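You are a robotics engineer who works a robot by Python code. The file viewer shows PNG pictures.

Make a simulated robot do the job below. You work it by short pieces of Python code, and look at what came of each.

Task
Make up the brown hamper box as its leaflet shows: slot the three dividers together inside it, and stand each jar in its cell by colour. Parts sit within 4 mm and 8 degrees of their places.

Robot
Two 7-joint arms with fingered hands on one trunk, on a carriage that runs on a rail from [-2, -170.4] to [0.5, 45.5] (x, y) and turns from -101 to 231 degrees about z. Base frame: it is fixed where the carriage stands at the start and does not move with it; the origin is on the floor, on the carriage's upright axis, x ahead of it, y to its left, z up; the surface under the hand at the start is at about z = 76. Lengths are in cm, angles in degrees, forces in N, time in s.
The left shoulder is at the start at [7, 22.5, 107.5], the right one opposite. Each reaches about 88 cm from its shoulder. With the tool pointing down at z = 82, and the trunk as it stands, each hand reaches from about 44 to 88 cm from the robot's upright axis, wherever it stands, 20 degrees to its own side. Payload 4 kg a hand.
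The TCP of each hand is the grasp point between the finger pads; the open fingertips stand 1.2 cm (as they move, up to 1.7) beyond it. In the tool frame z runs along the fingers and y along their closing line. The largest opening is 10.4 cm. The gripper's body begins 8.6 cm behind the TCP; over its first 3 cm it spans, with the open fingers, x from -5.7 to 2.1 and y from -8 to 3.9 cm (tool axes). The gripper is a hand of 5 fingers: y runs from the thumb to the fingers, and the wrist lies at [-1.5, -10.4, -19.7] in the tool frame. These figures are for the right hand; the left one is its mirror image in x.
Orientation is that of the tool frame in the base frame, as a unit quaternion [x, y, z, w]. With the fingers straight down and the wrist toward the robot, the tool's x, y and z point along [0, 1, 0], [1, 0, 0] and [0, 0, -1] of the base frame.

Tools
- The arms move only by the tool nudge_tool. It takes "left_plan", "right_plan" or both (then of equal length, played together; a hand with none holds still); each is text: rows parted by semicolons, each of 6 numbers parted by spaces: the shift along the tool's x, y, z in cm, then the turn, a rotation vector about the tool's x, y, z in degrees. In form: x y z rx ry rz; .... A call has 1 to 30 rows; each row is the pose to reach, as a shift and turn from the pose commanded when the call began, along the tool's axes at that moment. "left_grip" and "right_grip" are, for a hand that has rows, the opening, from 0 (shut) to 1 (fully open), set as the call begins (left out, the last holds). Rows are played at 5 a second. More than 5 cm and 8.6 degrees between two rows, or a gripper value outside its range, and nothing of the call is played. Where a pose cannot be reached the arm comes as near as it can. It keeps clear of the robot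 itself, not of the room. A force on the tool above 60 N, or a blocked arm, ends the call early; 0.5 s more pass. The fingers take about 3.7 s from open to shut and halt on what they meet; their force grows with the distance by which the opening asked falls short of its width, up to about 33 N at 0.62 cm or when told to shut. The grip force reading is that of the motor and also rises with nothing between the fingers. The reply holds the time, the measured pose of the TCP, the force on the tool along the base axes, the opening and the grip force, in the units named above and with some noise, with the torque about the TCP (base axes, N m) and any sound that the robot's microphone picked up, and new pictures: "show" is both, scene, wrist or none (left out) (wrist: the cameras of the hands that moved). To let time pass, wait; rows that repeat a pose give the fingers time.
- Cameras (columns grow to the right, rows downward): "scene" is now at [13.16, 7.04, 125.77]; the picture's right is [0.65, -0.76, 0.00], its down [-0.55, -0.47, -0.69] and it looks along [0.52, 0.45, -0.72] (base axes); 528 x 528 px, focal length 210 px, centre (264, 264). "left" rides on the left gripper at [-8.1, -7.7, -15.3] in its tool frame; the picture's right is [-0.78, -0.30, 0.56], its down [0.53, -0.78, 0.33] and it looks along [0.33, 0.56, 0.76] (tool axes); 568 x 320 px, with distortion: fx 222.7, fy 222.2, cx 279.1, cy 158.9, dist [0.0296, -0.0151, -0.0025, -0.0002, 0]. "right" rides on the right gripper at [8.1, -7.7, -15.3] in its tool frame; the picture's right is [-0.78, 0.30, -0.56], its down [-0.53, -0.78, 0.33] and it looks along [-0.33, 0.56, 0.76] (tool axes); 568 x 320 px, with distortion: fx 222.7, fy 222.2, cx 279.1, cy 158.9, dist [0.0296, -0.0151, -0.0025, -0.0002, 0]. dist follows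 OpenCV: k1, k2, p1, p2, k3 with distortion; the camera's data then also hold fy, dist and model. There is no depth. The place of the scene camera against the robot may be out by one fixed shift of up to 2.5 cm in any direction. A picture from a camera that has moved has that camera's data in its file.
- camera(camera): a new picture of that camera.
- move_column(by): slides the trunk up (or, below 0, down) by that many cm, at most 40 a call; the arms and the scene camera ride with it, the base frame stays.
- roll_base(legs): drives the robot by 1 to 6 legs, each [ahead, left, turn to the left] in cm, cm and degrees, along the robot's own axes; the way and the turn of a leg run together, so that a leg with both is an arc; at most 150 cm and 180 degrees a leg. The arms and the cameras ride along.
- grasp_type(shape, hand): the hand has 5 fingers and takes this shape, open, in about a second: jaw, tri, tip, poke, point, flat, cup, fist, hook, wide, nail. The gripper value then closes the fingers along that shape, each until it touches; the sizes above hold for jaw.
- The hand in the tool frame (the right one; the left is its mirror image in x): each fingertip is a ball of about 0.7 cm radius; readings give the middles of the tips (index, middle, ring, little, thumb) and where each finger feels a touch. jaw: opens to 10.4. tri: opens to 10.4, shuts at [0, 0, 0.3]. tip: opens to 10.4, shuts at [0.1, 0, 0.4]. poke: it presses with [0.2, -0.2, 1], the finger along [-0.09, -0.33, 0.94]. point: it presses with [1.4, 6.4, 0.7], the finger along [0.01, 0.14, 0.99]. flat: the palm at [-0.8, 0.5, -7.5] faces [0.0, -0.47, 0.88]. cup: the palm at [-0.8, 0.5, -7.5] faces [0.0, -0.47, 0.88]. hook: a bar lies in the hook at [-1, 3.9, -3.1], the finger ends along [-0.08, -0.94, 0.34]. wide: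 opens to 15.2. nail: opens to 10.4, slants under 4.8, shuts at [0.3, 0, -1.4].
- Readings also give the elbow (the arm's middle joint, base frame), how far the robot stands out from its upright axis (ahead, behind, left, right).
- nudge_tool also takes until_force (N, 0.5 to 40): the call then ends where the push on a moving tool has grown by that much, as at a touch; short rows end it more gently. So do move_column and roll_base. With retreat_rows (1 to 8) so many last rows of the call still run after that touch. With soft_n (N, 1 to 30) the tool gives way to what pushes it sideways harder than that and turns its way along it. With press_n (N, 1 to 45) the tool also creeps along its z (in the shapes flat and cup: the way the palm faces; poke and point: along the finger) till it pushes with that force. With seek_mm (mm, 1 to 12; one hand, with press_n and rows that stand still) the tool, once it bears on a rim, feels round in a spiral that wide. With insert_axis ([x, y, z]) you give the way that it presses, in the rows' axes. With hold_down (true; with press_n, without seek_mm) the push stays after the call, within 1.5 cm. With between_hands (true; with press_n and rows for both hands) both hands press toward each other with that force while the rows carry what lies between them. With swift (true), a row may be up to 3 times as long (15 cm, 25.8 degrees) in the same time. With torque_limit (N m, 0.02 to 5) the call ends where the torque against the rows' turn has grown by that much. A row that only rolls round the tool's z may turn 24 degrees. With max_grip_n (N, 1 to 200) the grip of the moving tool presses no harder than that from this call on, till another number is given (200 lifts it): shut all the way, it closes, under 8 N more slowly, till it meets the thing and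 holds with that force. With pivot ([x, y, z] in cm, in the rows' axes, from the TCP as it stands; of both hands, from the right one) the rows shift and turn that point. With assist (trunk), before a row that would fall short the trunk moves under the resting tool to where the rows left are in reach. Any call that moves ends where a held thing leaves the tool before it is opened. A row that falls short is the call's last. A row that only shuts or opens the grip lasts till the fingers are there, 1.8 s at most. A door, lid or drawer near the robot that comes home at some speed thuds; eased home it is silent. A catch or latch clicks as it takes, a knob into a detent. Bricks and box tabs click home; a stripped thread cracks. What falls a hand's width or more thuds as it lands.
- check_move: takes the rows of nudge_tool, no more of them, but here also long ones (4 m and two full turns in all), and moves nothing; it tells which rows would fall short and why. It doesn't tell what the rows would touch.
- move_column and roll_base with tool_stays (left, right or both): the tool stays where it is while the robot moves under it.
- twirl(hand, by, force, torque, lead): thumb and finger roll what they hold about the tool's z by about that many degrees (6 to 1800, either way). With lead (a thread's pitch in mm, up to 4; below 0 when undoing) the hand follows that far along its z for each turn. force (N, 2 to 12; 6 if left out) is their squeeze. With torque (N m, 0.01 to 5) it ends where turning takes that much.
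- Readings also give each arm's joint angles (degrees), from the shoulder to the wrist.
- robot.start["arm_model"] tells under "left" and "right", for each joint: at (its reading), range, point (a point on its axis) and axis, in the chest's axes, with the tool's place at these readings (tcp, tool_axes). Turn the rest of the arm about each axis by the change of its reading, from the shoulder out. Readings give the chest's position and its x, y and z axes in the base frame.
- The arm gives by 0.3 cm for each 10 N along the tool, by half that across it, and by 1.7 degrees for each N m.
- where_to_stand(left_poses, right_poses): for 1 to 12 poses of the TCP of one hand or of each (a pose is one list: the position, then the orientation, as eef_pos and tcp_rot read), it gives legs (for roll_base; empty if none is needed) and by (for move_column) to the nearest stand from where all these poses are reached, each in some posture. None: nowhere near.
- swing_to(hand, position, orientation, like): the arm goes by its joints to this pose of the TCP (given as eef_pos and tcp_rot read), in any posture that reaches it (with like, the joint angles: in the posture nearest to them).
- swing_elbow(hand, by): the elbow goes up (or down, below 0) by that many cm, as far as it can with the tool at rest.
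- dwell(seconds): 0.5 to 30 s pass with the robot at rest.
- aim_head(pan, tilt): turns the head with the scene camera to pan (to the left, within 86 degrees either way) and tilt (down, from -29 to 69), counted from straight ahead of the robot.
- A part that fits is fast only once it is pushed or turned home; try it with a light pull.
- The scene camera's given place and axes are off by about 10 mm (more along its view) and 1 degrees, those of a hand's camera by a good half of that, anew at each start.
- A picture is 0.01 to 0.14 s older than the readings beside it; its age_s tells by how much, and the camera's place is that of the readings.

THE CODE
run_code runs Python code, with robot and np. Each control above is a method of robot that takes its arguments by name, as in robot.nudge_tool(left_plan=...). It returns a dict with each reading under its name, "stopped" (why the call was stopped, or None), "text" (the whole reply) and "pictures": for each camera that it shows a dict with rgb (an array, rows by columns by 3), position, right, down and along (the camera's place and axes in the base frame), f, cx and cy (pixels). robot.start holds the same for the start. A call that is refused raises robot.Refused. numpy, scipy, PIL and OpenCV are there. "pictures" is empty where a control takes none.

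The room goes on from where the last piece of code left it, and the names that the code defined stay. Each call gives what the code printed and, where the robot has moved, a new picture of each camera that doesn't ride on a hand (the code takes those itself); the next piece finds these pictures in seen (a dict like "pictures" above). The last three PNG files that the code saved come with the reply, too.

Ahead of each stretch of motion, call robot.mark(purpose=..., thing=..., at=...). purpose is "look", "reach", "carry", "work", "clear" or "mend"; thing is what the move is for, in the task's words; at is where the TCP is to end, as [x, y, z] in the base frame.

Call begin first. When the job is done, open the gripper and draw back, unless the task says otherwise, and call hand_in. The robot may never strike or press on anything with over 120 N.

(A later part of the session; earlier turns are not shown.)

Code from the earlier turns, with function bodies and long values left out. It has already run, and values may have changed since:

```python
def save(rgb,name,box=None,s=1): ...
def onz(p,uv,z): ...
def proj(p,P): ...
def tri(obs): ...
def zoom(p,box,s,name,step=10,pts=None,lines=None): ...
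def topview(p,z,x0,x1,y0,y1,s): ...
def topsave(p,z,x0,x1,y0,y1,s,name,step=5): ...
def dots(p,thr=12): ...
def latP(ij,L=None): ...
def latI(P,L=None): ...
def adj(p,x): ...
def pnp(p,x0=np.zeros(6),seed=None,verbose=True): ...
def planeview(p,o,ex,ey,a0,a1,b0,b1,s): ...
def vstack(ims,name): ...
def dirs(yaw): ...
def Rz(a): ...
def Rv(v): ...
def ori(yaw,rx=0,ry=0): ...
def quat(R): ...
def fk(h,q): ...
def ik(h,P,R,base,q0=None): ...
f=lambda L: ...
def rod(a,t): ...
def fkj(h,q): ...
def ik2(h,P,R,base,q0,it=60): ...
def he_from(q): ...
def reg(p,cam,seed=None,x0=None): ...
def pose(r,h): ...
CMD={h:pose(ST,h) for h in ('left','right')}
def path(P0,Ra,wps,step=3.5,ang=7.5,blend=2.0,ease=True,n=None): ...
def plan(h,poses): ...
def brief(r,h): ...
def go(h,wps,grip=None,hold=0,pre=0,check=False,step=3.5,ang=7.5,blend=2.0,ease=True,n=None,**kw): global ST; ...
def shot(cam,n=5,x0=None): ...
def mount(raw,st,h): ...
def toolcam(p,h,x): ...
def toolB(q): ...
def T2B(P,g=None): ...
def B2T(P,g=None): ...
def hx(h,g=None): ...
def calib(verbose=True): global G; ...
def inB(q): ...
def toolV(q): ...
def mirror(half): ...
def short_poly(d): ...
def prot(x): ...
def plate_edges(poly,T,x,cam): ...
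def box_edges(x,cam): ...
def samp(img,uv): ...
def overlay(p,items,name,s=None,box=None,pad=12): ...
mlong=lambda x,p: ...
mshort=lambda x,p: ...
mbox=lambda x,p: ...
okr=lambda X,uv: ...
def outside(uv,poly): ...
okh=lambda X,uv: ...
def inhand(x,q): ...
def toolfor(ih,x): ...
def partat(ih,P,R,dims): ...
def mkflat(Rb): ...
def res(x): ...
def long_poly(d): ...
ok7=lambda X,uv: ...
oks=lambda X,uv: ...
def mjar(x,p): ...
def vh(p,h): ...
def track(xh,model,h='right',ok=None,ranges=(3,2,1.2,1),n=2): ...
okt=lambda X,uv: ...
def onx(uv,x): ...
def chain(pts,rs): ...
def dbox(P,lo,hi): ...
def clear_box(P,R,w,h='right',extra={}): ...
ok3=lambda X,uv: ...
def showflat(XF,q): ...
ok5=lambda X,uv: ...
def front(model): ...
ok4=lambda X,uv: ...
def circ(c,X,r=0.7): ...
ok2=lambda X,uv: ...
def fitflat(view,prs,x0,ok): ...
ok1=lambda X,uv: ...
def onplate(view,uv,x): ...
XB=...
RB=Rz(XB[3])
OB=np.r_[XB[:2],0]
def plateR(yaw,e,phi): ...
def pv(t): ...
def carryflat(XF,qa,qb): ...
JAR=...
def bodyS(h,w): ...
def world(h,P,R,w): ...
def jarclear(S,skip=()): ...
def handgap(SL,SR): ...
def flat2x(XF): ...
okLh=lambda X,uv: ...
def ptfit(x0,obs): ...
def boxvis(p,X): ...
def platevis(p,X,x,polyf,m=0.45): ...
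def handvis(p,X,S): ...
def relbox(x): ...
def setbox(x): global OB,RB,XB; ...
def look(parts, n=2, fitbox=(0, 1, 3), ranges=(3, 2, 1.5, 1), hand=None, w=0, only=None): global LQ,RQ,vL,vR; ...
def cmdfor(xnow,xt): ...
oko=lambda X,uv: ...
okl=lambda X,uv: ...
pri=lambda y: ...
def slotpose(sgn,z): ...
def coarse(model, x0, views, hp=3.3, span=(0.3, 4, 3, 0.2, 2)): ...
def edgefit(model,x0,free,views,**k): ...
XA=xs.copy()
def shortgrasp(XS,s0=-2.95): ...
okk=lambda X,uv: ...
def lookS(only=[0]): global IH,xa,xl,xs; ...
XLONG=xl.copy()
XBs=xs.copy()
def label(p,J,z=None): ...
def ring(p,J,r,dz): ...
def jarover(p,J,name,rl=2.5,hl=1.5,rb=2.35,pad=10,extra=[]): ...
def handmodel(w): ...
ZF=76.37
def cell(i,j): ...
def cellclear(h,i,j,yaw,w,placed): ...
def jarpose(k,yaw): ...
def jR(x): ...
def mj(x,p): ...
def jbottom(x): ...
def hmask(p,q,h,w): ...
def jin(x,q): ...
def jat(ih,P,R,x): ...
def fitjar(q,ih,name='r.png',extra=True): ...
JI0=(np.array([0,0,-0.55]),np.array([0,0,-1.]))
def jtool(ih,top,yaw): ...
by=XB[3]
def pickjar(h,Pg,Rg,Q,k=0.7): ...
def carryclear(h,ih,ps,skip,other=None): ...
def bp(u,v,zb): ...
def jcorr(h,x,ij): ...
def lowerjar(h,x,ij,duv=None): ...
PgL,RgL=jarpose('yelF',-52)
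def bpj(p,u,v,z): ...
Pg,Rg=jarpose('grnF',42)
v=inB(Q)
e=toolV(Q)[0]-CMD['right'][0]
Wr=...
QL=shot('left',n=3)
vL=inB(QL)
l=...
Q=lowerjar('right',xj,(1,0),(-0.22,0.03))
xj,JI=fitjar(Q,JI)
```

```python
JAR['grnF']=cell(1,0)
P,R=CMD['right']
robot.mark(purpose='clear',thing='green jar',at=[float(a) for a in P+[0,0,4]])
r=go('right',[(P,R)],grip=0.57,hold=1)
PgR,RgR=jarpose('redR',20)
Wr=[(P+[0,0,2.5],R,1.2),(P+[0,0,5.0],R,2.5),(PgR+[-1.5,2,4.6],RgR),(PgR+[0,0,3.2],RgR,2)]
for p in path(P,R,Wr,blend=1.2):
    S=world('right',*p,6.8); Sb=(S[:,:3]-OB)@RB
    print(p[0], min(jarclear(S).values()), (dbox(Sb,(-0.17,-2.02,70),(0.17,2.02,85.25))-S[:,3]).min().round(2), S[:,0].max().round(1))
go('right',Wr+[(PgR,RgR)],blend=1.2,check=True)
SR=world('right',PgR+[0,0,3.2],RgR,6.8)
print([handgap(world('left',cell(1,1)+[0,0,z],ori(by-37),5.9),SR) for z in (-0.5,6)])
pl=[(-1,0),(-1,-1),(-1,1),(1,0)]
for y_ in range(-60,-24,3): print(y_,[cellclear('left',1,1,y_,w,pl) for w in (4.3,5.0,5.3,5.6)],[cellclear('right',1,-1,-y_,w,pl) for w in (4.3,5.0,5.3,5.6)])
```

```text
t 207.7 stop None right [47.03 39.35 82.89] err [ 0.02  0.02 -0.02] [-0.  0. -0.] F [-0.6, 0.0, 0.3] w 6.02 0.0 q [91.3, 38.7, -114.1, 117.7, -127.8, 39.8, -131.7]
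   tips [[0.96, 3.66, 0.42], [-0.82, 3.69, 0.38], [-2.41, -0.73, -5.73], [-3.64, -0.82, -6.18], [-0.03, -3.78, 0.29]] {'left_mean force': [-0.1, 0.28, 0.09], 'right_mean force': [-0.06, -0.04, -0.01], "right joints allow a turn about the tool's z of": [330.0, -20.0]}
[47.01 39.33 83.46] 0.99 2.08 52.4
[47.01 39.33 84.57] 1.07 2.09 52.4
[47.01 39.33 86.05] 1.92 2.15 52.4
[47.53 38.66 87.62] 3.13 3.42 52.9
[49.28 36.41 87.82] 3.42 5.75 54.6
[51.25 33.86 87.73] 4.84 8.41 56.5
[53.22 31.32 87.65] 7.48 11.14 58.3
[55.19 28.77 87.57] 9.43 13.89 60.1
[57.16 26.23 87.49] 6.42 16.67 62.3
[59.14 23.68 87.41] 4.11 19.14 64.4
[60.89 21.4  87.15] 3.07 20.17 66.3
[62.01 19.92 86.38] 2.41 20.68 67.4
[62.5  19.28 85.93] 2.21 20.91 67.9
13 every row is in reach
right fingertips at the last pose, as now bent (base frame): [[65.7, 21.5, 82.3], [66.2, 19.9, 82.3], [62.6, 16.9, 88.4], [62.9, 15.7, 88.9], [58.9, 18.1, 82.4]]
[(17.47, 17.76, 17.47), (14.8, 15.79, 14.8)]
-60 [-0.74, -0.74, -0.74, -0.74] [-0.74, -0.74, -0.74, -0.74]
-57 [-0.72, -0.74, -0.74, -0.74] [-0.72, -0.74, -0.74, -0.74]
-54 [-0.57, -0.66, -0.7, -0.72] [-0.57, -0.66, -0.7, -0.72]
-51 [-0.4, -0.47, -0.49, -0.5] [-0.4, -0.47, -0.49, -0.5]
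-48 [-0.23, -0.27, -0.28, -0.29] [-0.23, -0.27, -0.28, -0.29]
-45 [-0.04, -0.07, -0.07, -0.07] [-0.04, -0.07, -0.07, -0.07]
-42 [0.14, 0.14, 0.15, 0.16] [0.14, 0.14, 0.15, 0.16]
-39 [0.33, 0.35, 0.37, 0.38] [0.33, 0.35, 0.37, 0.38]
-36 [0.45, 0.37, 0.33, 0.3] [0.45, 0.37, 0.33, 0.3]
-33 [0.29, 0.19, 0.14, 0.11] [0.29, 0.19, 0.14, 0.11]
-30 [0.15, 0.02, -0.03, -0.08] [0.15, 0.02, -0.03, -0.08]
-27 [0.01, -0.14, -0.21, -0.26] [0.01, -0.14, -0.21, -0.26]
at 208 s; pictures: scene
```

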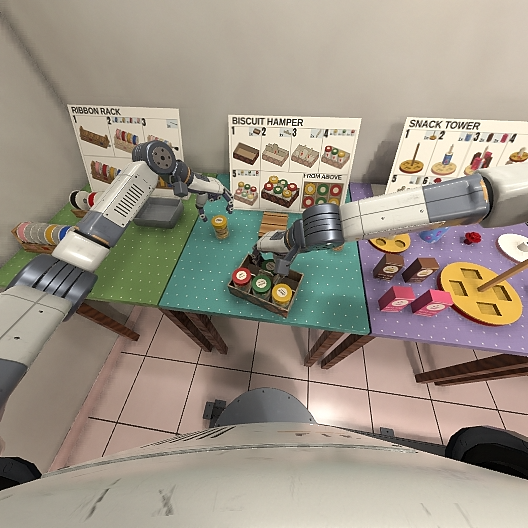

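```python
robot.mark(purpose='reach',thing='red jar',at=[float(a) for a in PgR])
r=go('right',Wr,blend=1.2,grip=0.64)
for y_ in range(20,66,5): print(y_,[cellclear('left',1,1,y_,w,pl) for w in (4.3,5.0,5.3,5.6)])
Q=shot('left',n=2); v=inB(Q); l=label(v,JAR['yelF']); e=toolV(Q)[0]-CMD['left'][0]; print(l,e)
save(Q['rgb'],'l.png')
```

```text
t 210.9 stop None right [62.61 19.33 85.78] err [ 0.11  0.05 -0.15] [-0.01 -0.41 -0.21] F [0.0, 0.1, 0.3] w 6.6 0.0 q [95.6, 59.2, -113.2, 106.3, -124.0, 44.9, -125.5]
   tips [[0.88, 4.0, 0.36], [-0.86, 4.06, 0.33], [-2.43, -0.71, -5.51], [-3.64, -0.82, -6.18], [-0.03, -4.08, 0.38]] {"right joints allow a turn about the tool's z of": [320.0, -20.0]}
20 [-0.27, -0.49, -0.57, -0.64]
25 [-0.07, -0.24, -0.32, -0.38]
30 [0.15, 0.02, -0.03, -0.08]
35 [0.39, 0.31, 0.27, 0.23]
40 [0.45, 0.31, 0.25, 0.22]
45 [0.21, 0.06, -0.01, -0.05]
50 [0.06, -0.15, -0.23, -0.28]
55 [0.03, -0.18, -0.27, -0.32]
60 [0.09, -0.04, -0.1, -0.14]
65 [-0.13, -0.31, -0.38, -0.44]
pnp [-0.53  0.06  0.29 -0.    0.32  0.14] n 94 94 rms 0.166
   pred [-0.52  0.07  0.29 -0.    0.33  0.14]
(array([63.3 , 57.94, 83.23]), np.float64(1.293269975500176)) [-0.19  0.12  0.01]
at 211 s; pictures: scene, l.png
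```

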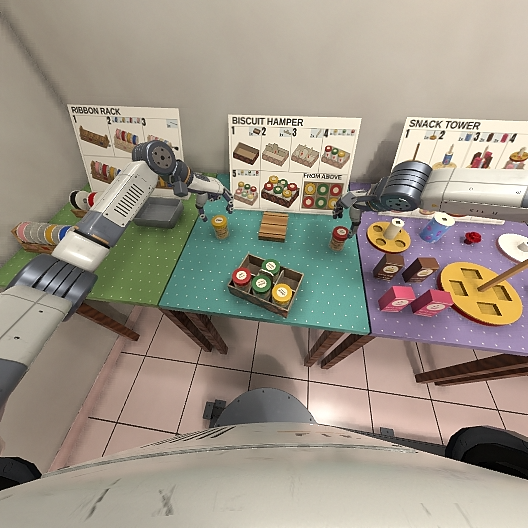

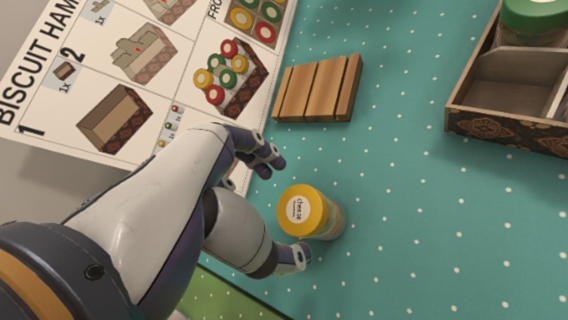

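```python
robot.mark(purpose='reach',thing='yellow jar',at=[float(a) for a in PgL])
r=pickjar('left',PgL+[-0.03,0,0.05],RgL,Q)
Q=shot('left',n=2); xj,JIL=fitjar(Q,JI0,name='l.png',extra=False)
def tipclear(h,ih,ij,yw,w):
    P,R=jtool((ih[0]+[0.06 if h=='left' else -0.06,0.055,0.11],ih[1]),cell(*ij),by+yw); S=world(h,P,R,w)
    return {k:v for k,v in jarclear(S).items() if v<2}
for y_ in (-42,-40,-38,-36,-34): print(y_,tipclear('left',JIL,(1,1),y_,4.3),tipclear('left',JIL,(1,1),y_,5.6))
yw=by-38
P,R=CMD['left']
Ph,Rh=jtool(JIL,cell(1,1)+[0,0,81.75-ZF],yw)
Wl=[(P+[0,0,1.5],R,0.8),(P+[-1,-1,6.0],R,2.5),(jtool(JIL,bp(5.0,7.8,83.3),yw)[0],Rh,3),(Ph+[0.12,0,-0.1],Rh,1.0)]
carryclear('left',JIL,path(P,R,Wl,blend=1.2),['yelF'])
go('left',Wl,blend=1.2,check=True)
```

```text
t 212.7 stop None left [63.21 57.77 82.81] err [-0.22 -0.08  0.04] [-0.    0.36  0.17] F [-0.3, 0.0, 0.2] w 6.49 0.0 q [54.3, 22.6, -43.7, 68.9, 68.6, -71.8, -35.2]
   tips [[-0.9, 3.93, 0.43], [0.77, 4.03, 0.42], [2.41, -0.61, -5.61], [3.51, -0.82, -6.21], [0.02, -4.18, 0.3]] {"left joints allow a turn about the tool's z of": [50.0, -170.0]}
t 214.9 stop None left [63.21 57.77 82.8 ] err [-0.22 -0.08  0.03] [-0.    0.36  0.17] F [-0.1, -0.1, 0.4] w 3.54 33.1 q [54.3, 22.6, -43.7, 68.9, 68.6, -71.8, -35.2]
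   tips [[-0.99, 2.73, 0.34], [0.81, 2.85, 0.41], [2.48, -0.69, -6.4], [3.58, -0.62, -7.01], [0.08, -2.95, 0.26]] {'left_mean force': [-0.12, 0.0, 0.3], 'left_touch': [[-0.99, 2.31, 0.39], [0.67, 2.35, 0.39], None, None, [0.12, -2.44, 0.3]], 'right_mean force': [0.0, -0.12, 0.08], "left joints allow a turn about the tool's z of": [50.0, -170.0]}
pnp [-0.52  0.02  0.41 -0.07  0.26  0.16] n 74 74 rms 0.167
   pred [-0.52  0.06  0.29 -0.    0.32  0.14]
in hand [-0.01  0.1  -0.53] [-1.16 -0.57] top [12.52 22.6  83.38] bottom [12.6  22.68 76.16] toolV-cmd [-0.19  0.08  0.08]
-42 {'redL': 0.75, 'grnF': 0.14} {'redL': 0.66, 'grnF': 0.13}
-40 {'redL': 0.64, 'grnF': 0.26} {'redL': 0.53, 'grnF': 0.27}
-38 {'redL': 0.53, 'grnF': 0.38} {'redL': 0.39, 'grnF': 0.42}
-36 {'redL': 0.41, 'grnF': 0.51} {'redL': 0.26, 'grnF': 0.56}
-34 {'redL': 0.31, 'grnF': 0.63} {'redL': 0.13, 'grnF': 0.7}
[12.86 22.66 76.46] tab 21.61 box 12.78 redL 18.05 hand-tab 20.62 hand-jar 17.70 gap 30.21
[12.85 22.65 77.23] tab 21.60 box 12.78 redL 18.06 hand-tab 21.09 hand-jar 18.29 gap 30.15
[12.7  22.35 78.7 ] tab 21.26 box 12.47 redL 17.75 hand-tab 21.79 hand-jar 19.25 gap 29.86
[12.38 21.71 80.88] tab 20.60 box 11.79 redL 17.12 hand-tab 21.66 hand-jar 18.85 gap 29.19
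[11.58 20.2  82.15] tab 18.93 box 10.15 redL 15.52 hand-tab 20.14 hand-jar 17.52 gap 27.43
[10.29 17.75 82.41] tab 16.18 box 7.45 redL 12.9 hand-tab 17.52 hand-jar 15.05 gap 24.98
[ 8.97 15.26 82.63] tab 13.39 box 4.79 redL 10.28 hand-tab 14.90 hand-jar 12.62 gap 22.56
[ 7.65 12.78 82.86] tab 10.61 box 2.51 redL 7.76 hand-tab 12.37 hand-jar 10.35 gap 20.22
[ 6.33 10.29 83.08] tab 7.84 box 2.08 redL 5.36 hand-tab 10.00 hand-jar 8.33 gap 18.0
[ 5.14  8.15 83.18] tab 5.41 box 2.18 redL 3.47 hand-tab 8.09 hand-jar 6.69 gap 16.24
[ 4.45  7.22 82.83] tab 4.26 box 1.83 grnF 2.48 hand-tab 7.03 hand-jar 5.75 gap 15.68
[ 3.89  6.64 82.36] tab 3.46 box 1.36 grnF 1.81 hand-tab 6.15 hand-jar 4.95 gap 15.47
[ 3.33  6.06 81.89] tab 2.66 box 0.89 grnF 1.17 hand-tab 5.30 hand-jar 4.19 gap 15.31
[ 3.05  5.77 81.65] tab 2.26 box 0.65 grnF 0.87 hand-tab 4.89 hand-jar 3.84 gap 15.24
14 every row is in reach
left fingertips at the last pose, as now bent (base frame): [[49.5, 42.1, 88.0], [51.1, 43.0, 87.9], [50.8, 46.8, 94.8], [51.7, 47.4, 95.3], [47.3, 47.4, 88.2]]
at 215 s; pictures: scene, l.png
```

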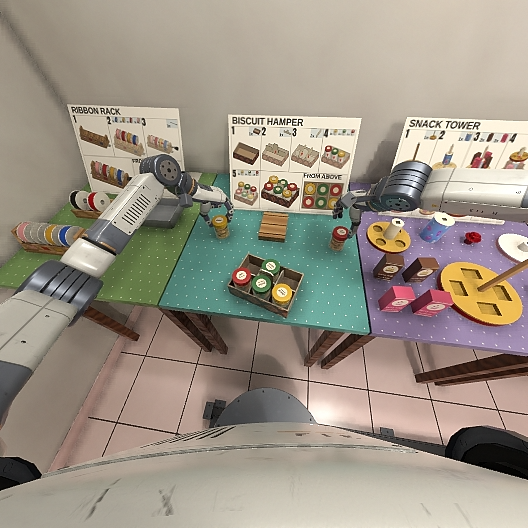

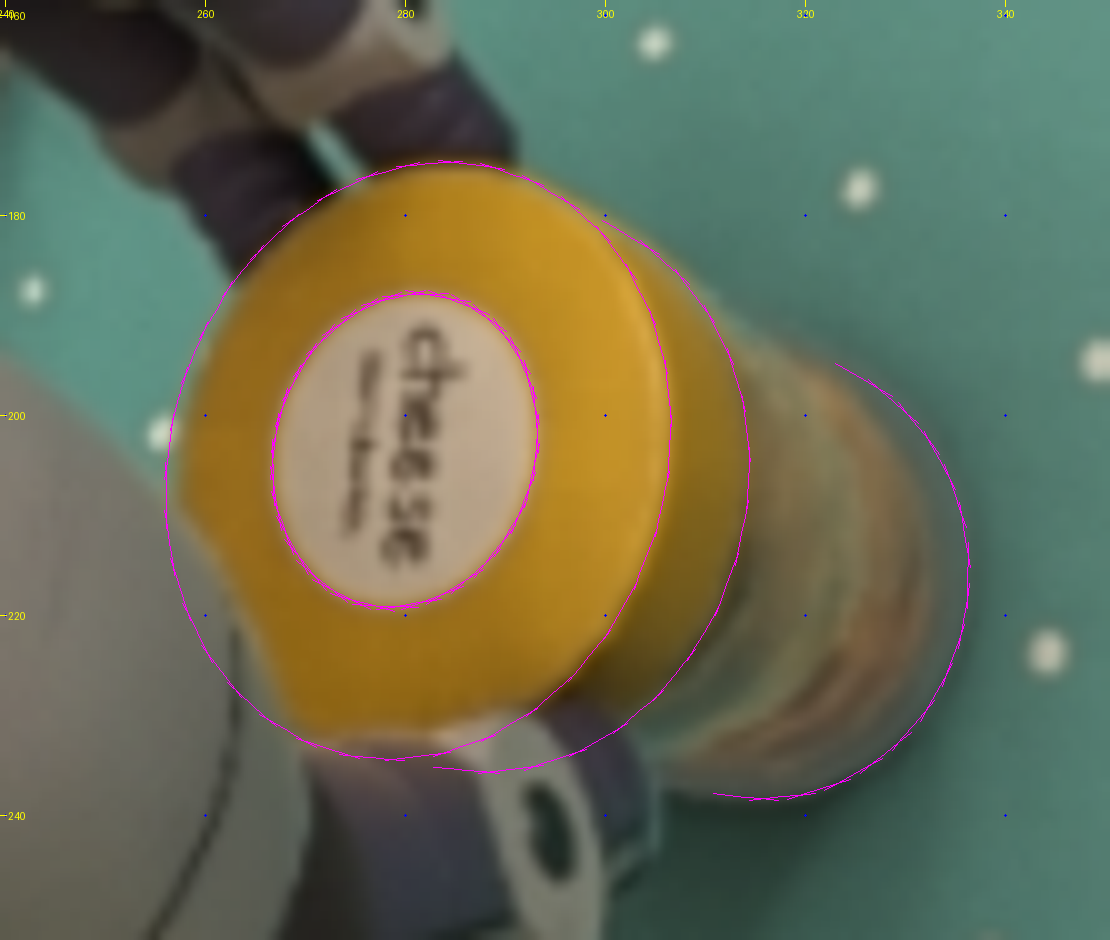

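```python
robot.mark(purpose='carry',thing='yellow jar',at=[float(a) for a in cell(1,1)-[0,0,0.45]])
r=go('left',Wl,blend=1.2)
Q=shot('left',n=2); xj,JIL=fitjar(Q,JIL,name='l.png'); print(RB.T@jcorr('left',xj,(1,1))[0])
v=inB(Q)
for k in ('grnN','yelN','redL','grnF'):
    l=label(v,JAR[k]); print(k, None if l is None else RB.T@(l[0]-JAR[k]))
```

```text
t 218.1 stop None left [48.88 44.92 88.43] err [-0.1   0.01  0.09] [-0.03  0.21  0.21] F [0.1, 0.5, -0.8] w 3.5 32.8 q [47.9, 24.4, -48.0, 107.7, 60.8, -81.5, -4.6]
   tips [[-0.99, 2.73, 0.34], [0.8, 2.66, 0.43], [2.5, -0.5, -6.51], [3.79, -0.43, -7.01], [-0.01, -2.9, 0.32]] {'left_touch': [[-0.78, 2.23, 0.44], [0.74, 2.42, 0.45], None, None, [-0.06, -2.54, 0.31]], "left joints allow a turn about the tool's z of": [170.0, -80.0]}
pnp [-0.23  0.05  0.38  0.02  0.33  0.1 ] n 102 102 rms 0.171
   pred [-0.51  0.06  0.42 -0.05  0.26  0.16]
in hand [-0.08  0.08 -0.54] [-0.7 -0.8] top [ 2.84  5.77 89.04] bottom [ 2.79  5.7  81.82] toolV-cmd [-0.14  0.09  0.17]
[ 0.04 -0.02  0.  ]
grnN [0.04 0.02 0.  ]
yelN [-0.09 -0.02  0.  ]
redL [-0.02  0.04  0.  ]
grnF [0.07 0.02 0.  ]
at 218 s; pictures: scene, l.png
```

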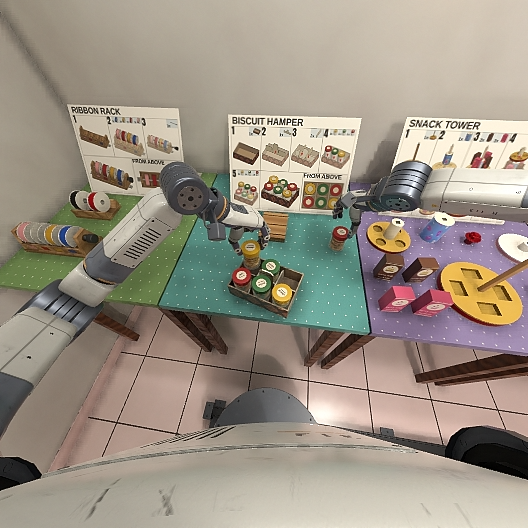

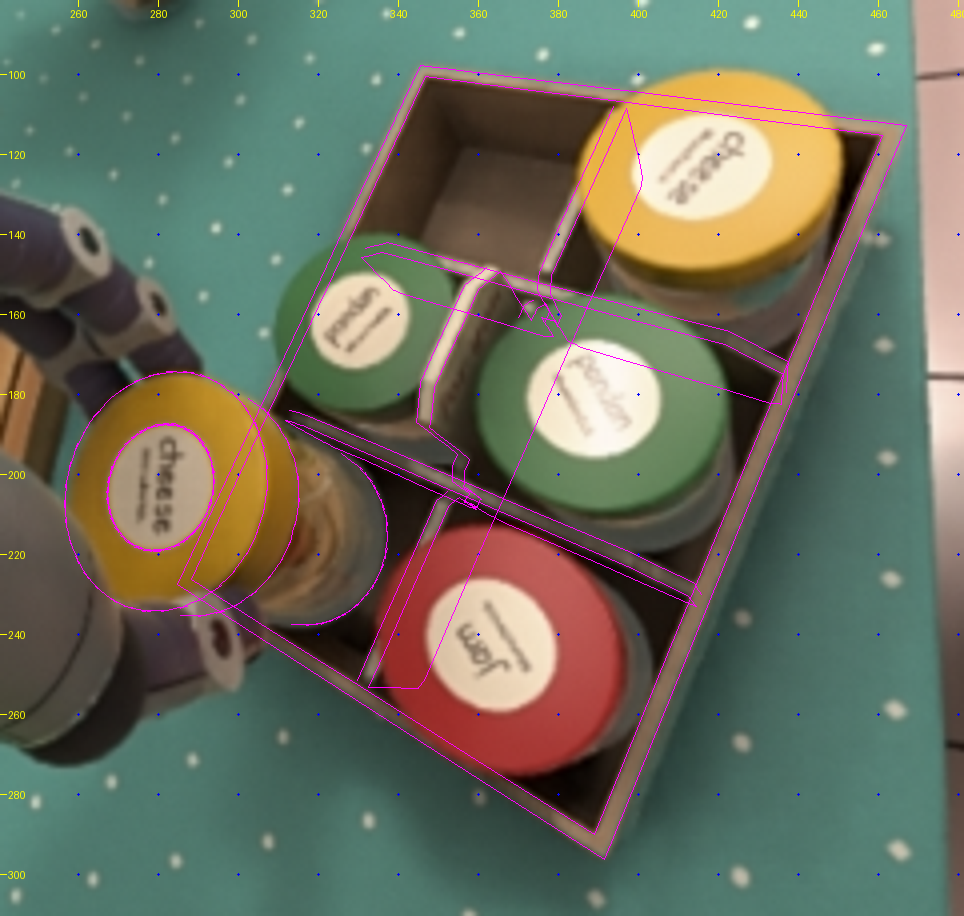

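```python
Q=lowerjar('left',xj,(1,1),(0.0,0.02))
xj,JIL=fitjar(Q,JIL,name='l.png')
```

```text
t 221.7 stop stopped in row 15 (left hand): the force on the tool changed by as much as was asked; the commanded pose now lies on the row's line, as far along as the tool got left [48.78 44.92 83.21] err [-0.2  -0.01  0.46] [-0.03  0.21  0.21] F [-1.2, 0.5, 0.5] w 3.5 33.1 q [42.9, 25.0, -50.2, 105.3, 57.4, -75.7, -8.0]
   tips [[-0.99, 2.73, 0.34], [0.8, 2.66, 0.43], [2.5, -0.5, -6.51], [3.79, -0.43, -7.01], [-0.12, -3.0, 0.3]] {'left_touch': [[-0.93, 2.31, 0.4], [0.64, 2.43, 0.35], None, None, [-0.09, -2.44, 0.3]], "left joints allow a turn about the tool's z of": [170.0, -80.0], 'stopped in row 15 (left hand)': "the force on the tool changed by as much as was asked; the commanded pose now lies on the row's line, as far along as the tool got"}
pnp [-0.2   0.16  0.39 -0.03  0.33  0.05] n 87 87 rms 0.204
   pred [-0.23  0.05  0.38  0.02  0.33  0.1 ]
off (array([-0.03, -0.01,  0.  ]), np.float64(1.2963077688003817)) sunk 5.128278832340868 of 5.3399390760993715
in hand [-0.1   0.08 -0.53] [-1.81 -1.01] top [ 2.78  5.71 83.8 ] bottom [ 2.84  5.74 76.58] toolV-cmd [-0.    0.06  0.06]
at 222 s; pictures: scene, l.png
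```

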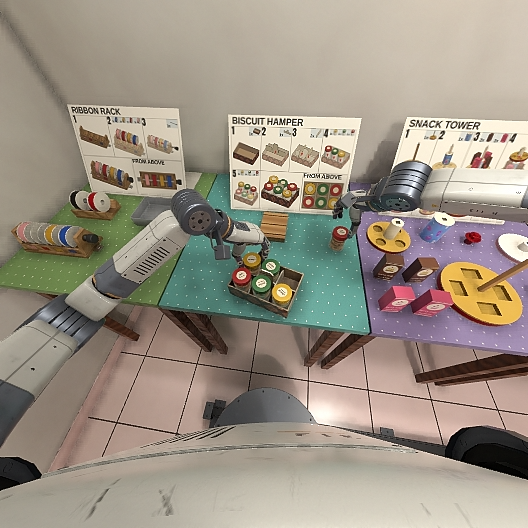

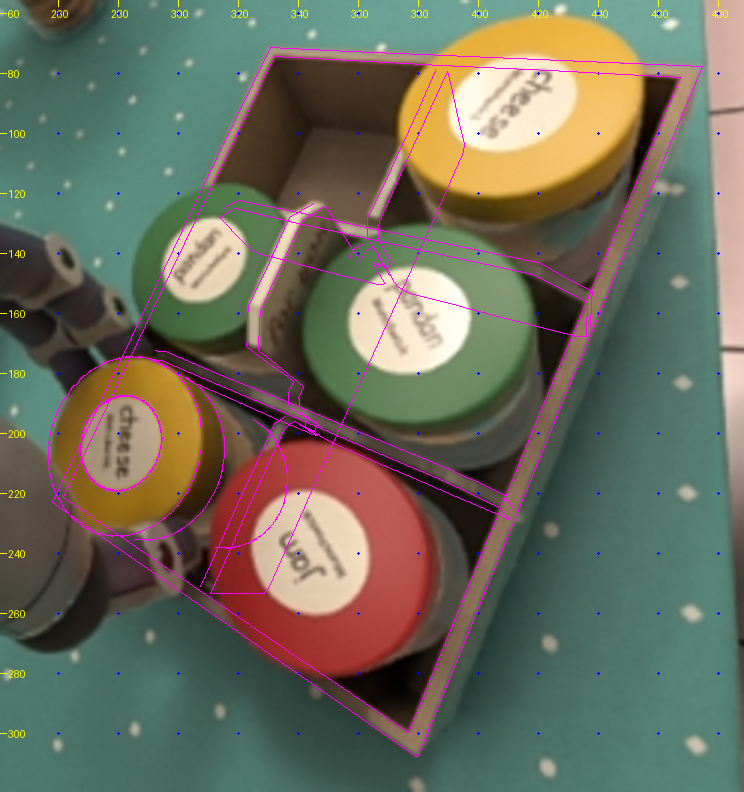

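```python
JAR['yelF']=cell(1,1)
P,R=CMD['left']; Pend=np.array([49,59,93.]); Rend=ori(-68)
robot.mark(purpose='clear',thing='yellow jar',at=[float(a) for a in Pend])
r=go('left',[(P,R)],grip=0.52,hold=1)
Wl=[(P+[0,0,2.0],R,0.8),(P+[0,0,5.0],R,2.5),(Pend,Rend)]
go('left',Wl,blend=1.0,check=True)
print([handgap(world('left',Pend,Rend,5.5),world('right',cell(1,-1)+[0,0,z],ori(by+38),5.9)) for z in (-0.5,6)])
if r['left_gripper_width']>5.1 and not any(r.get('left_touch') or []):
    r=go('left',Wl,blend=1.0)
    Q=shot('left',n=2); v=inB(Q)
    for k in ('grnN','yelN','redL','grnF','yelF'):
        l=label(v,JAR[k]); print(k, None if l is None else RB.T@(l[0]-JAR[k]))
    save(Q['rgb'],'l.png')
Q=shot('right',n=2); v=inB(Q); l=label(v,JAR['redR']); e=toolV(Q)[0]-CMD['right'][0]; print(l,e)
save(Q['rgb'],'r.png')
```

```text
t 223.1 stop None left [48.73 44.99 83.26] err [-0.05  0.07  0.05] [0. 0. 0.] F [-1.0, 0.7, -0.2] w 5.5 0.0 q [42.9, 25.2, -50.1, 105.3, 57.5, -75.8, -8.1]
   tips [[-0.87, 3.44, 0.33], [0.95, 3.32, 0.37], [2.44, -0.81, -5.64], [3.62, -0.89, -6.19], [-0.13, -3.61, 0.32]] {'left_mean force': [0.1, 0.12, 0.33], 'right_mean force': [-0.23, 0.06, 0.15], "left joints allow a turn about the tool's z of": [170.0, -80.0]}
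9 every row is in reach
left fingertips at the last pose, as now bent (base frame): [[49.5, 55.5, 92.6], [51.2, 56.2, 92.6], [51.1, 60.7, 98.7], [52.2, 61.1, 99.2], [47.7, 62.3, 92.7]]
[(17.07, 19.62, 17.64), (16.29, 19.48, 17.39)]
t 225.2 stop None left [49.03 58.85 92.98] err [ 0.03 -0.15 -0.02] [-0.2   0.43  0.15] F [-0.1, -0.2, 0.2] w 5.5 0.0 q [50.4, 38.9, -37.1, 102.1, 83.6, -87.0, -31.2]
   tips [[-0.87, 3.44, 0.33], [0.95, 3.32, 0.37], [2.51, -0.64, -5.61], [3.62, -0.89, -6.19], [-0.13, -3.61, 0.32]] {"left joints allow a turn about the tool's z of": [150.0, -180.0]}
pnp [-0.5  -0.16  0.26  0.15  0.34  0.14] n 146 146 rms 0.171
   pred [-0.17  0.2   0.39  0.04  0.33  0.05]
grnN [0.05 0.01 0.  ]
yelN [-0.07 -0.03  0.  ]
redL [-0.01  0.02  0.  ]
grnF [ 0.08 -0.    0.  ]
yelF [-0.05 -0.02  0.  ]
pnp [-0.95  1.02  0.08 -0.18 -0.19  1.36] n 69 69 rms 0.186
   pred [-0.73  0.79  0.02 -0.19 -0.23  1.26]
(array([62.52, 19.27, 83.24]), np.float64(1.2885220165332496)) [0.23 0.11 0.  ]
at 225 s; pictures: scene, l.png, r.png
```

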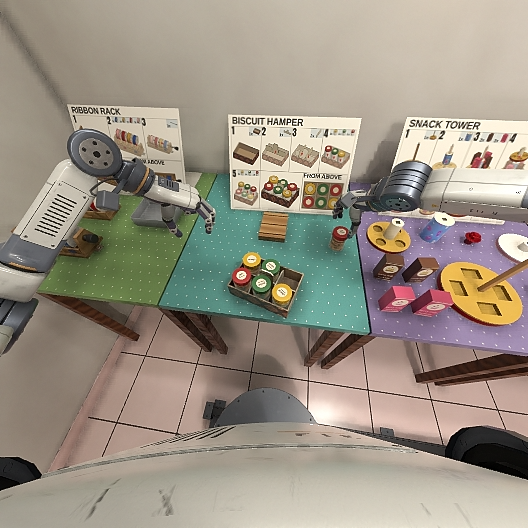

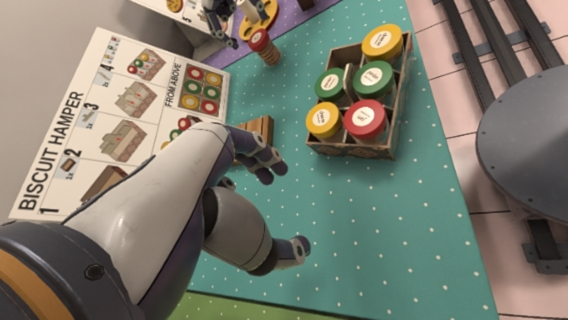

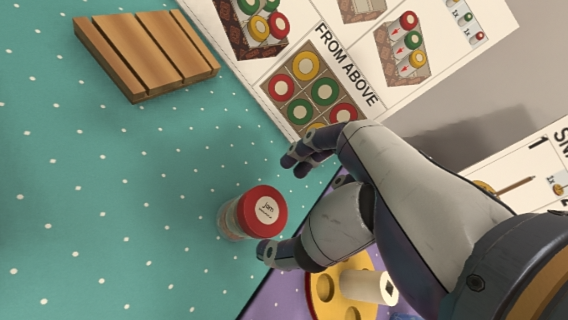

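```python
robot.mark(purpose='reach',thing='red jar',at=[float(a) for a in PgR])
r=pickjar('right',PgR+[0.02,0,0.05],RgR,Q)
Q=shot('right',n=2); xj,JI=fitjar(Q,JI0,extra=False)
for y_ in (42,40,38,36,34): print(y_,tipclear('right',JI,(1,-1),y_,4.3),tipclear('right',JI,(1,-1),y_,5.6))
yw=by+38
P,R=CMD['right']
Ph,Rh=jtool(JI,cell(1,-1)+[0,0,81.75-ZF],yw)
Wr=[(P+[0,0,1.5],R,0.8),(P+[-1,1,6.0],R,2.5),(jtool(JI,bp(5.0,-7.2,83.3),yw)[0],Rh,3),(Ph+[0.0,0,0],Rh,1.0)]
carryclear('right',JI,path(P,R,Wr,blend=1.2),['redR'])
go('right',Wr,blend=1.2,check=True)
```

```text
t 226.9 stop None right [62.43 19.39 82.76] err [ 0.08  0.18 -0.02] [-0.17 -0.44 -0.05] F [-0.1, -0.4, -0.5] w 6.6 0.1 q [91.5, 58.4, -113.5, 104.9, -128.7, 42.4, -122.5]
   tips [[0.88, 4.0, 0.36], [-0.86, 4.06, 0.33], [-2.43, -0.71, -5.51], [-3.64, -0.82, -6.18], [-0.03, -4.08, 0.38]] {"right joints allow a turn about the tool's z of": [330.0, -20.0]}
t 228.8 stop None right [62.42 19.39 82.76] err [ 0.07  0.18 -0.02] [-0.17 -0.44 -0.05] F [-0.3, -0.3, -0.1] w 3.61 33.1 q [91.5, 58.4, -113.5, 104.9, -128.7, 42.4, -122.5]
   tips [[0.76, 2.73, 0.39], [-1.03, 2.74, 0.21], [-2.52, -0.62, -6.24], [-3.56, -0.72, -6.8], [-0.04, -2.96, 0.34]] {'left_mean force': [-0.16, 0.03, 0.03], 'right_mean force': [0.05, 0.09, 0.15], 'right_touch': [[0.71, 2.33, 0.44], [-0.89, 2.35, 0.31], None, None, [-0.02, -2.48, 0.26]], "right joints allow a turn about the tool's z of": [330.0, -20.0]}
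pnp [-1.01  1.04  0.01 -0.16 -0.09  1.34] n 57 57 rms 0.191
   pred [-0.95  1.02  0.08 -0.18 -0.19  1.36]
in hand [-0.   -0.06 -0.54] [ 0.39 -0.05] top [ 23.85 -14.29  83.35] bottom [ 23.94 -14.34  76.13] toolV-cmd [0.2  0.08 0.03]
42 {'yelN': 0.77, 'grnF': 0.11} {'yelN': 0.66, 'grnF': 0.13}
40 {'yelN': 0.66, 'grnF': 0.24} {'yelN': 0.53, 'grnF': 0.28}
38 {'yelN': 0.56, 'grnF': 0.37} {'yelN': 0.4, 'grnF': 0.43}
36 {'yelN': 0.45, 'grnF': 0.5} {'yelN': 0.27, 'grnF': 0.57}
34 {'yelN': 0.35, 'grnF': 0.63} {'yelN': 0.15, 'grnF': 0.71}
[ 23.72 -14.47  76.5 ] tab 24.11 box 15.98 grnF 20.33 hand-tab 19.03 hand-jar 18.20 gap 27.06
[ 23.69 -14.46  77.34] tab 24.09 box 15.96 grnF 20.31 hand-tab 19.56 hand-jar 18.83 gap 27.13
[ 23.31 -14.26  79.05] tab 23.66 box 15.54 grnF 19.89 hand-tab 20.45 hand-jar 19.94 gap 27.09
[ 22.52 -13.89  81.3 ] tab 22.81 box 14.70 grnF 19.05 hand-tab 21.59 hand-jar 20.50 gap 27.01
[ 20.46 -13.07  82.24] tab 20.61 box 12.54 grnF 16.91 hand-tab 21.15 hand-jar 18.71 gap 25.9
[ 17.67 -12.01  82.43] tab 17.66 box 9.61 grnF 14.06 hand-tab 18.79 hand-jar 16.19 gap 24.28
[ 14.88 -10.95  82.62] tab 14.72 box 6.74 grnF 11.25 hand-tab 16.07 hand-jar 13.84 gap 22.86
[12.09 -9.9  82.81] tab 11.80 box 4.03 grnF 8.54 hand-tab 13.46 hand-jar 11.43 gap 21.66
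[ 9.3  -8.84 83.  ] tab 8.93 box 2.13 grnF 5.94 hand-tab 11.03 hand-jar 9.06 gap 20.7
[ 6.53 -7.78 83.19] tab 6.10 box 2.19 grnF 3.62 hand-tab 8.93 hand-jar 7.09 gap 19.28
[ 4.72 -6.99 83.05] tab 4.27 box 2.05 grnF 2.26 hand-tab 7.35 hand-jar 5.91 gap 17.97
[ 3.99 -6.51 82.54] tab 3.41 box 1.54 grnF 1.63 hand-tab 6.36 hand-jar 5.07 gap 17.3
[ 3.29 -6.03 82.01] tab 2.60 box 1.01 grnF 1.09 hand-tab 5.41 hand-jar 4.28 gap 16.69
[ 2.94 -5.79 81.75] tab 2.20 box 0.75 grnF 0.83 hand-tab 4.93 hand-jar 3.91 gap 16.39
14 every row is in reach
right fingertips at the last pose, as now bent (base frame): [[47.7, 35.7, 87.8], [48.3, 34.0, 87.9], [45.6, 31.5, 94.5], [45.9, 30.4, 95.0], [42.7, 33.1, 87.9]]
at 229 s; pictures: scene, r.png
```

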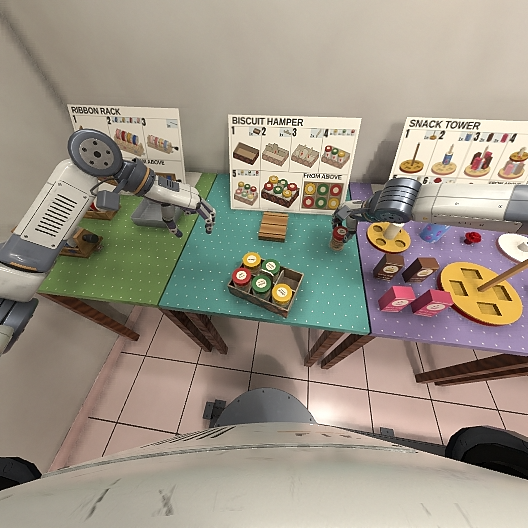

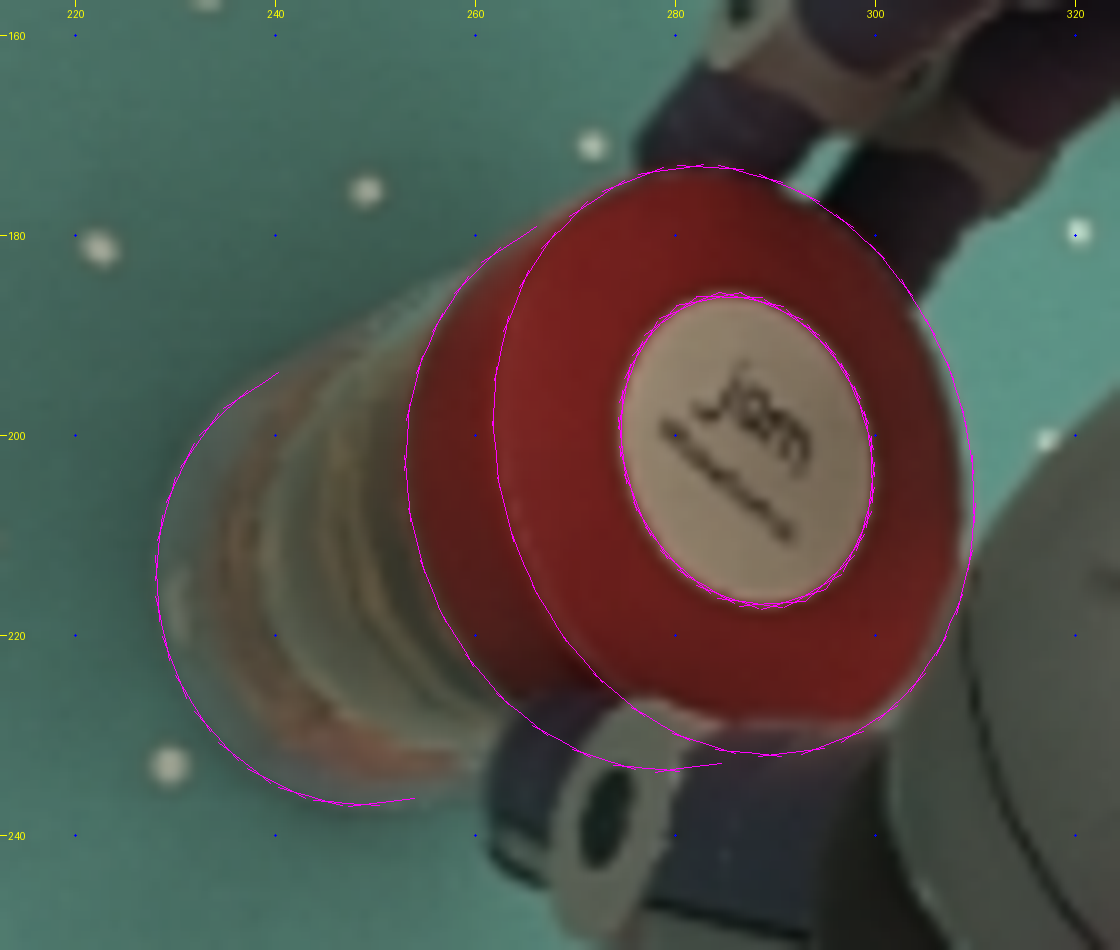

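```python
robot.mark(purpose='carry',thing='red jar',at=[float(a) for a in cell(1,-1)-[0,0,0.45]])
r=go('right',Wr,blend=1.2)
Q=shot('right',n=2); xj,JI=fitjar(Q,JI); print(RB.T@jcorr('right',xj,(1,-1))[0])
```

```text
t 232.0 stop None right [45.4  34.06 88.05] err [ 0.04  0.15 -0.38] [ 0.16 -0.25  0.03] F [0.7, -0.3, -1.1] w 3.57 33.1 q [93.9, 41.8, -108.8, 134.1, -137.7, 74.9, -86.7]
   tips [[0.76, 2.73, 0.39], [-1.03, 2.74, 0.21], [-2.44, -0.41, -6.57], [-3.69, -0.48, -7.09], [-0.06, -2.95, 0.32]] {'right_touch': [[0.76, 2.26, 0.38], [-0.93, 2.28, 0.41], None, None, [-0.11, -2.53, 0.31]], "right joints allow a turn about the tool's z of": [290.0, -50.0]}
pnp [-1.08  0.49 -0.07  0.03 -0.31  1.34] n 101 101 rms 0.186
   pred [-1.01  1.05  0.03 -0.14 -0.1   1.34]
in hand [-0.05 -0.05 -0.55] [0.38 0.05] top [ 3.11 -5.66 88.76] bottom [ 3.13 -5.66 81.54] toolV-cmd [ 0.18  0.11 -0.21]
[-0.26 -0.12  0.  ]
at 232 s; pictures: scene, r.png
```

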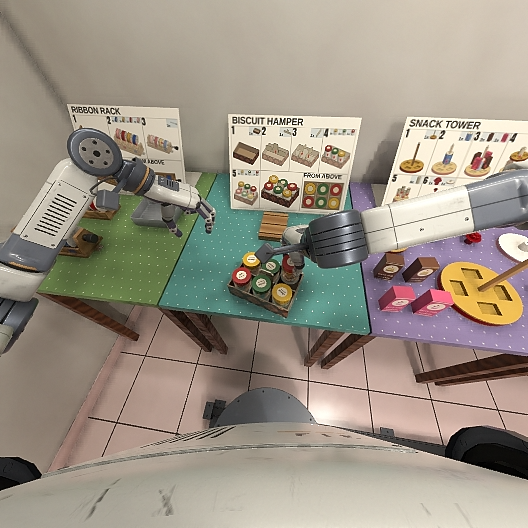

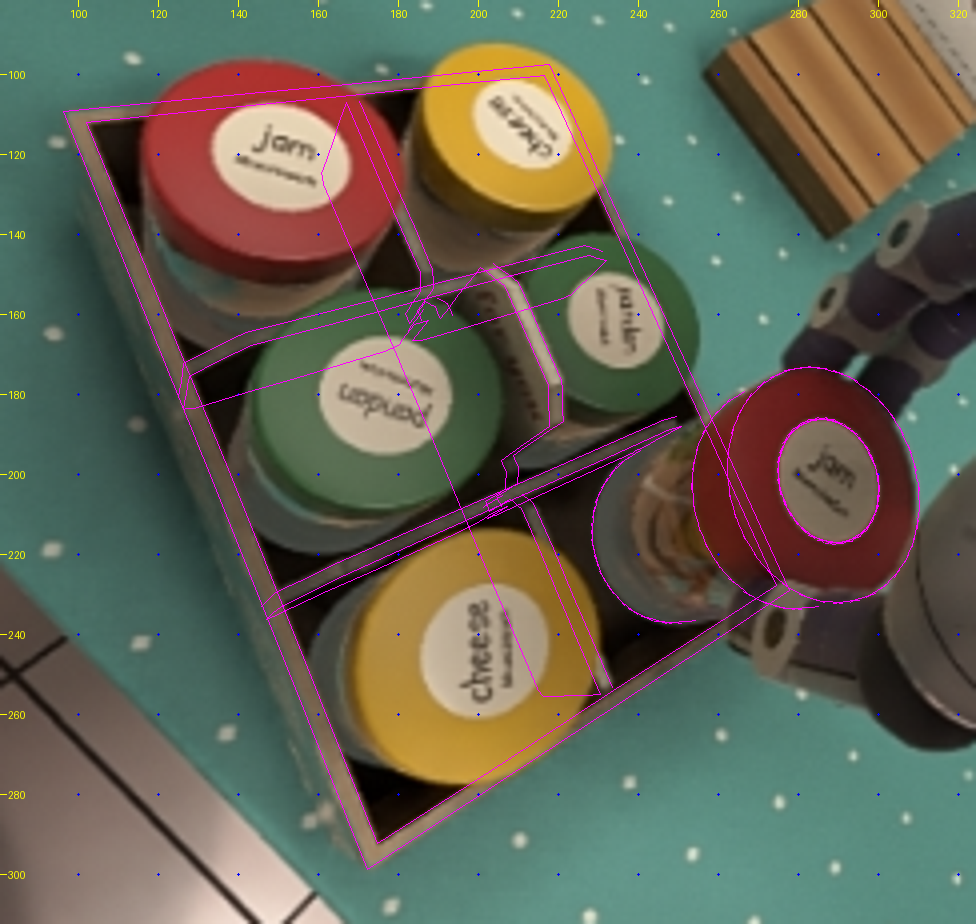

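```python
d=RB@[-0.22,-0.08,0]; dz=jcorr('right',xj,(1,-1))[1]; P,R=CMD['right']
r=go('right',[(P+d+[0,0,-0.05],R,0.25),(P+d+[0,0,dz+0.5],R,0.5),(P+d+[0,0,dz-0.4],R,0.2)],blend=0.2,until_force=3)
Q=shot('right',n=2); v=inB(Q); l=label(v,cell(1,-1)); print('off',None if l is None else (RB.T@(l[0]-cell(1,-1)),l[1]),'sunk',P[2]-CMD['right'][0][2],'of',-dz)
xj,JI=fitjar(Q,JI)
```

```text
t 235.7 stop stopped in row 16 (right hand): the force on the tool changed by as much as was asked; the commanded pose now lies on the row's line, as far along as the tool got right [45.19 34.17 83.11] err [0.07 0.27 0.15] [ 0.16 -0.25  0.19] F [-0.3, 0.1, 0.1] w 3.49 32.6 q [87.2, 40.6, -112.3, 131.4, -147.0, 73.4, -84.2]
   tips [[0.86, 2.76, 0.43], [-0.91, 2.66, 0.45], [-2.44, -0.41, -6.57], [-3.69, -0.48, -7.09], [0.04, -2.94, 0.3]] {'right_touch': [[0.85, 2.27, 0.41], [-0.78, 2.31, 0.35], None, None, [0.07, -2.5, 0.28]], "right joints allow a turn about the tool's z of": [300.0, -60.0], 'stopped in row 16 (right hand)': "the force on the tool changed by as much as was asked; the commanded pose now lies on the row's line, as far along as the tool got"}
pnp [-0.97  0.67  0.05 -0.08 -0.38  1.29] n 73 73 rms 0.212
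   pred [-1.09  0.49 -0.07  0.03 -0.31  1.34]
off (array([-0.01,  0.14,  0.  ]), np.float64(1.288130677200614)) sunk 5.318069810775782 of 5.063974978689203
in hand [ 0.05 -0.06 -0.54] [0.18 0.31] top [ 2.84 -5.64 83.71] bottom [ 2.83 -5.65 76.49] toolV-cmd [ 0.14 -0.14  0.07]
at 236 s; pictures: scene, r.png
```

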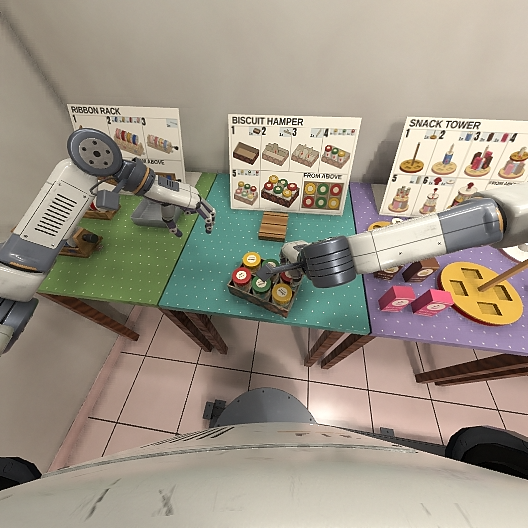

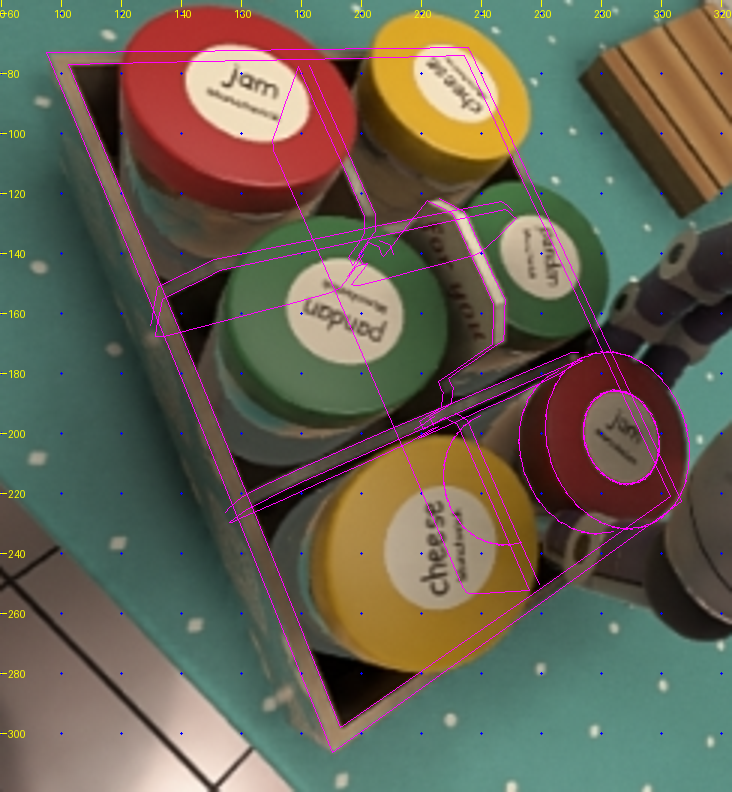

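```python
JAR['redR']=cell(1,-1)
P,R=CMD['right']; Pend=np.array([48,22,93.]); Rend=ori(32)
robot.mark(purpose='clear',thing='red jar',at=[float(a) for a in Pend])
r=go('right',[(P,R)],grip=0.52,hold=1)
Wr=[(P+[0,0,2.0],R,0.8),(P+[0,0,5.0],R,2.5),(Pend,Rend)]
go('right',Wr,blend=1.0,check=True)
if r['right_gripper_width']>5.1 and not any(r.get('right_touch') or []):
    r=go('right',Wr,blend=1.0)
    QL=shot('left',n=4); vL=inB(QL); QR=shot('right',n=4); vR=inB(QR)
    for k in JAR:
        ls=[label(v,JAR[k]) for v in (vL,vR)]; print(k, [None if l is None else (RB.T@(l[0]-JAR[k]),round(l[1],2)) for l in ls])
    M=[(mshort,XBs),(mlong,XLONG),(mshort,XA),(mbox,XB)]
    overlay(vL,M,'l.png',pad=25); overlay(vR,M,'r.png',pad=25); save(QR['rgb'],'full.png')
```

```text
t 237.3 stop None right [45.19 34.16 83.08] err [ 0.   -0.01 -0.03] [ 0.    0.   -0.16] F [-0.2, 0.4, -0.1] w 5.45 0.0 q [87.1, 40.6, -112.3, 131.4, -147.0, 73.3, -84.2]
   tips [[0.9, 3.34, 0.4], [-0.89, 3.43, 0.37], [-2.45, -0.73, -5.69], [-3.56, -0.88, -6.2], [0.03, -3.44, 0.29]] {'left_mean force': [0.06, -0.34, 0.12], 'right_mean force': [-0.21, 0.07, 0.47], "right joints allow a turn about the tool's z of": [300.0, -60.0]}
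9 every row is in reach
right fingertips at the last pose, as now bent (base frame): [[50.4, 24.5, 92.7], [51.3, 22.9, 92.7], [48.6, 19.4, 98.8], [49.0, 18.4, 99.3], [45.0, 20.1, 92.8]]
t 239.6 stop None right [47.83 22.09 92.91] err [-0.17  0.09 -0.09] [-0.01 -0.26 -0.41] F [-0.7, 0.5, 1.0] w 5.49 0.2 q [103.4, 72.1, -108.9, 136.0, -120.6, 56.9, -127.7]
   tips [[0.9, 3.34, 0.4], [-0.89, 3.43, 0.37], [-2.5, -0.62, -5.62], [-3.56, -0.88, -6.2], [0.03, -3.44, 0.29]] {"right joints allow a turn about the tool's z of": [320.0, -20.0]}
pnp [-0.35 -0.14  0.21  0.06  0.32  0.13] n 153 153 rms 0.16
   pred [-0.5  -0.16  0.26  0.15  0.34  0.14]
pnp [-0.9   0.62 -0.14 -0.08 -0.21  1.42] n 137 137 rms 0.172
   pred [-1.08  0.46  0.04 -0.01 -0.38  1.29]
redL [(array([-0.01,  0.02,  0.  ]), np.float64(1.3)), (array([0.01, 0.12, 0.  ]), np.float64(1.3))]
yelN [(array([-0.07, -0.06,  0.  ]), np.float64(1.3)), (array([-0.08,  0.02,  0.  ]), np.float64(1.29))]
yelF [(array([-0.05, -0.02,  0.  ]), np.float64(1.31)), (array([-0.05,  0.07,  0.  ]), np.float64(1.3))]
grnF [(array([ 0.07, -0.  ,  0.  ]), np.float64(1.31)), (array([0.07, 0.09, 0.  ]), np.float64(1.29))]
redR [(array([-0.04,  0.1 ,  0.  ]), np.float64(1.32)), (array([-0.07,  0.16,  0.  ]), np.float64(1.29))]
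grnN [(array([0.06, 0.01, 0.  ]), np.float64(1.3)), (array([0.05, 0.08, 0.  ]), np.float64(1.29))]
at 240 s; pictures: scene, l.png, r.png, full.png
```

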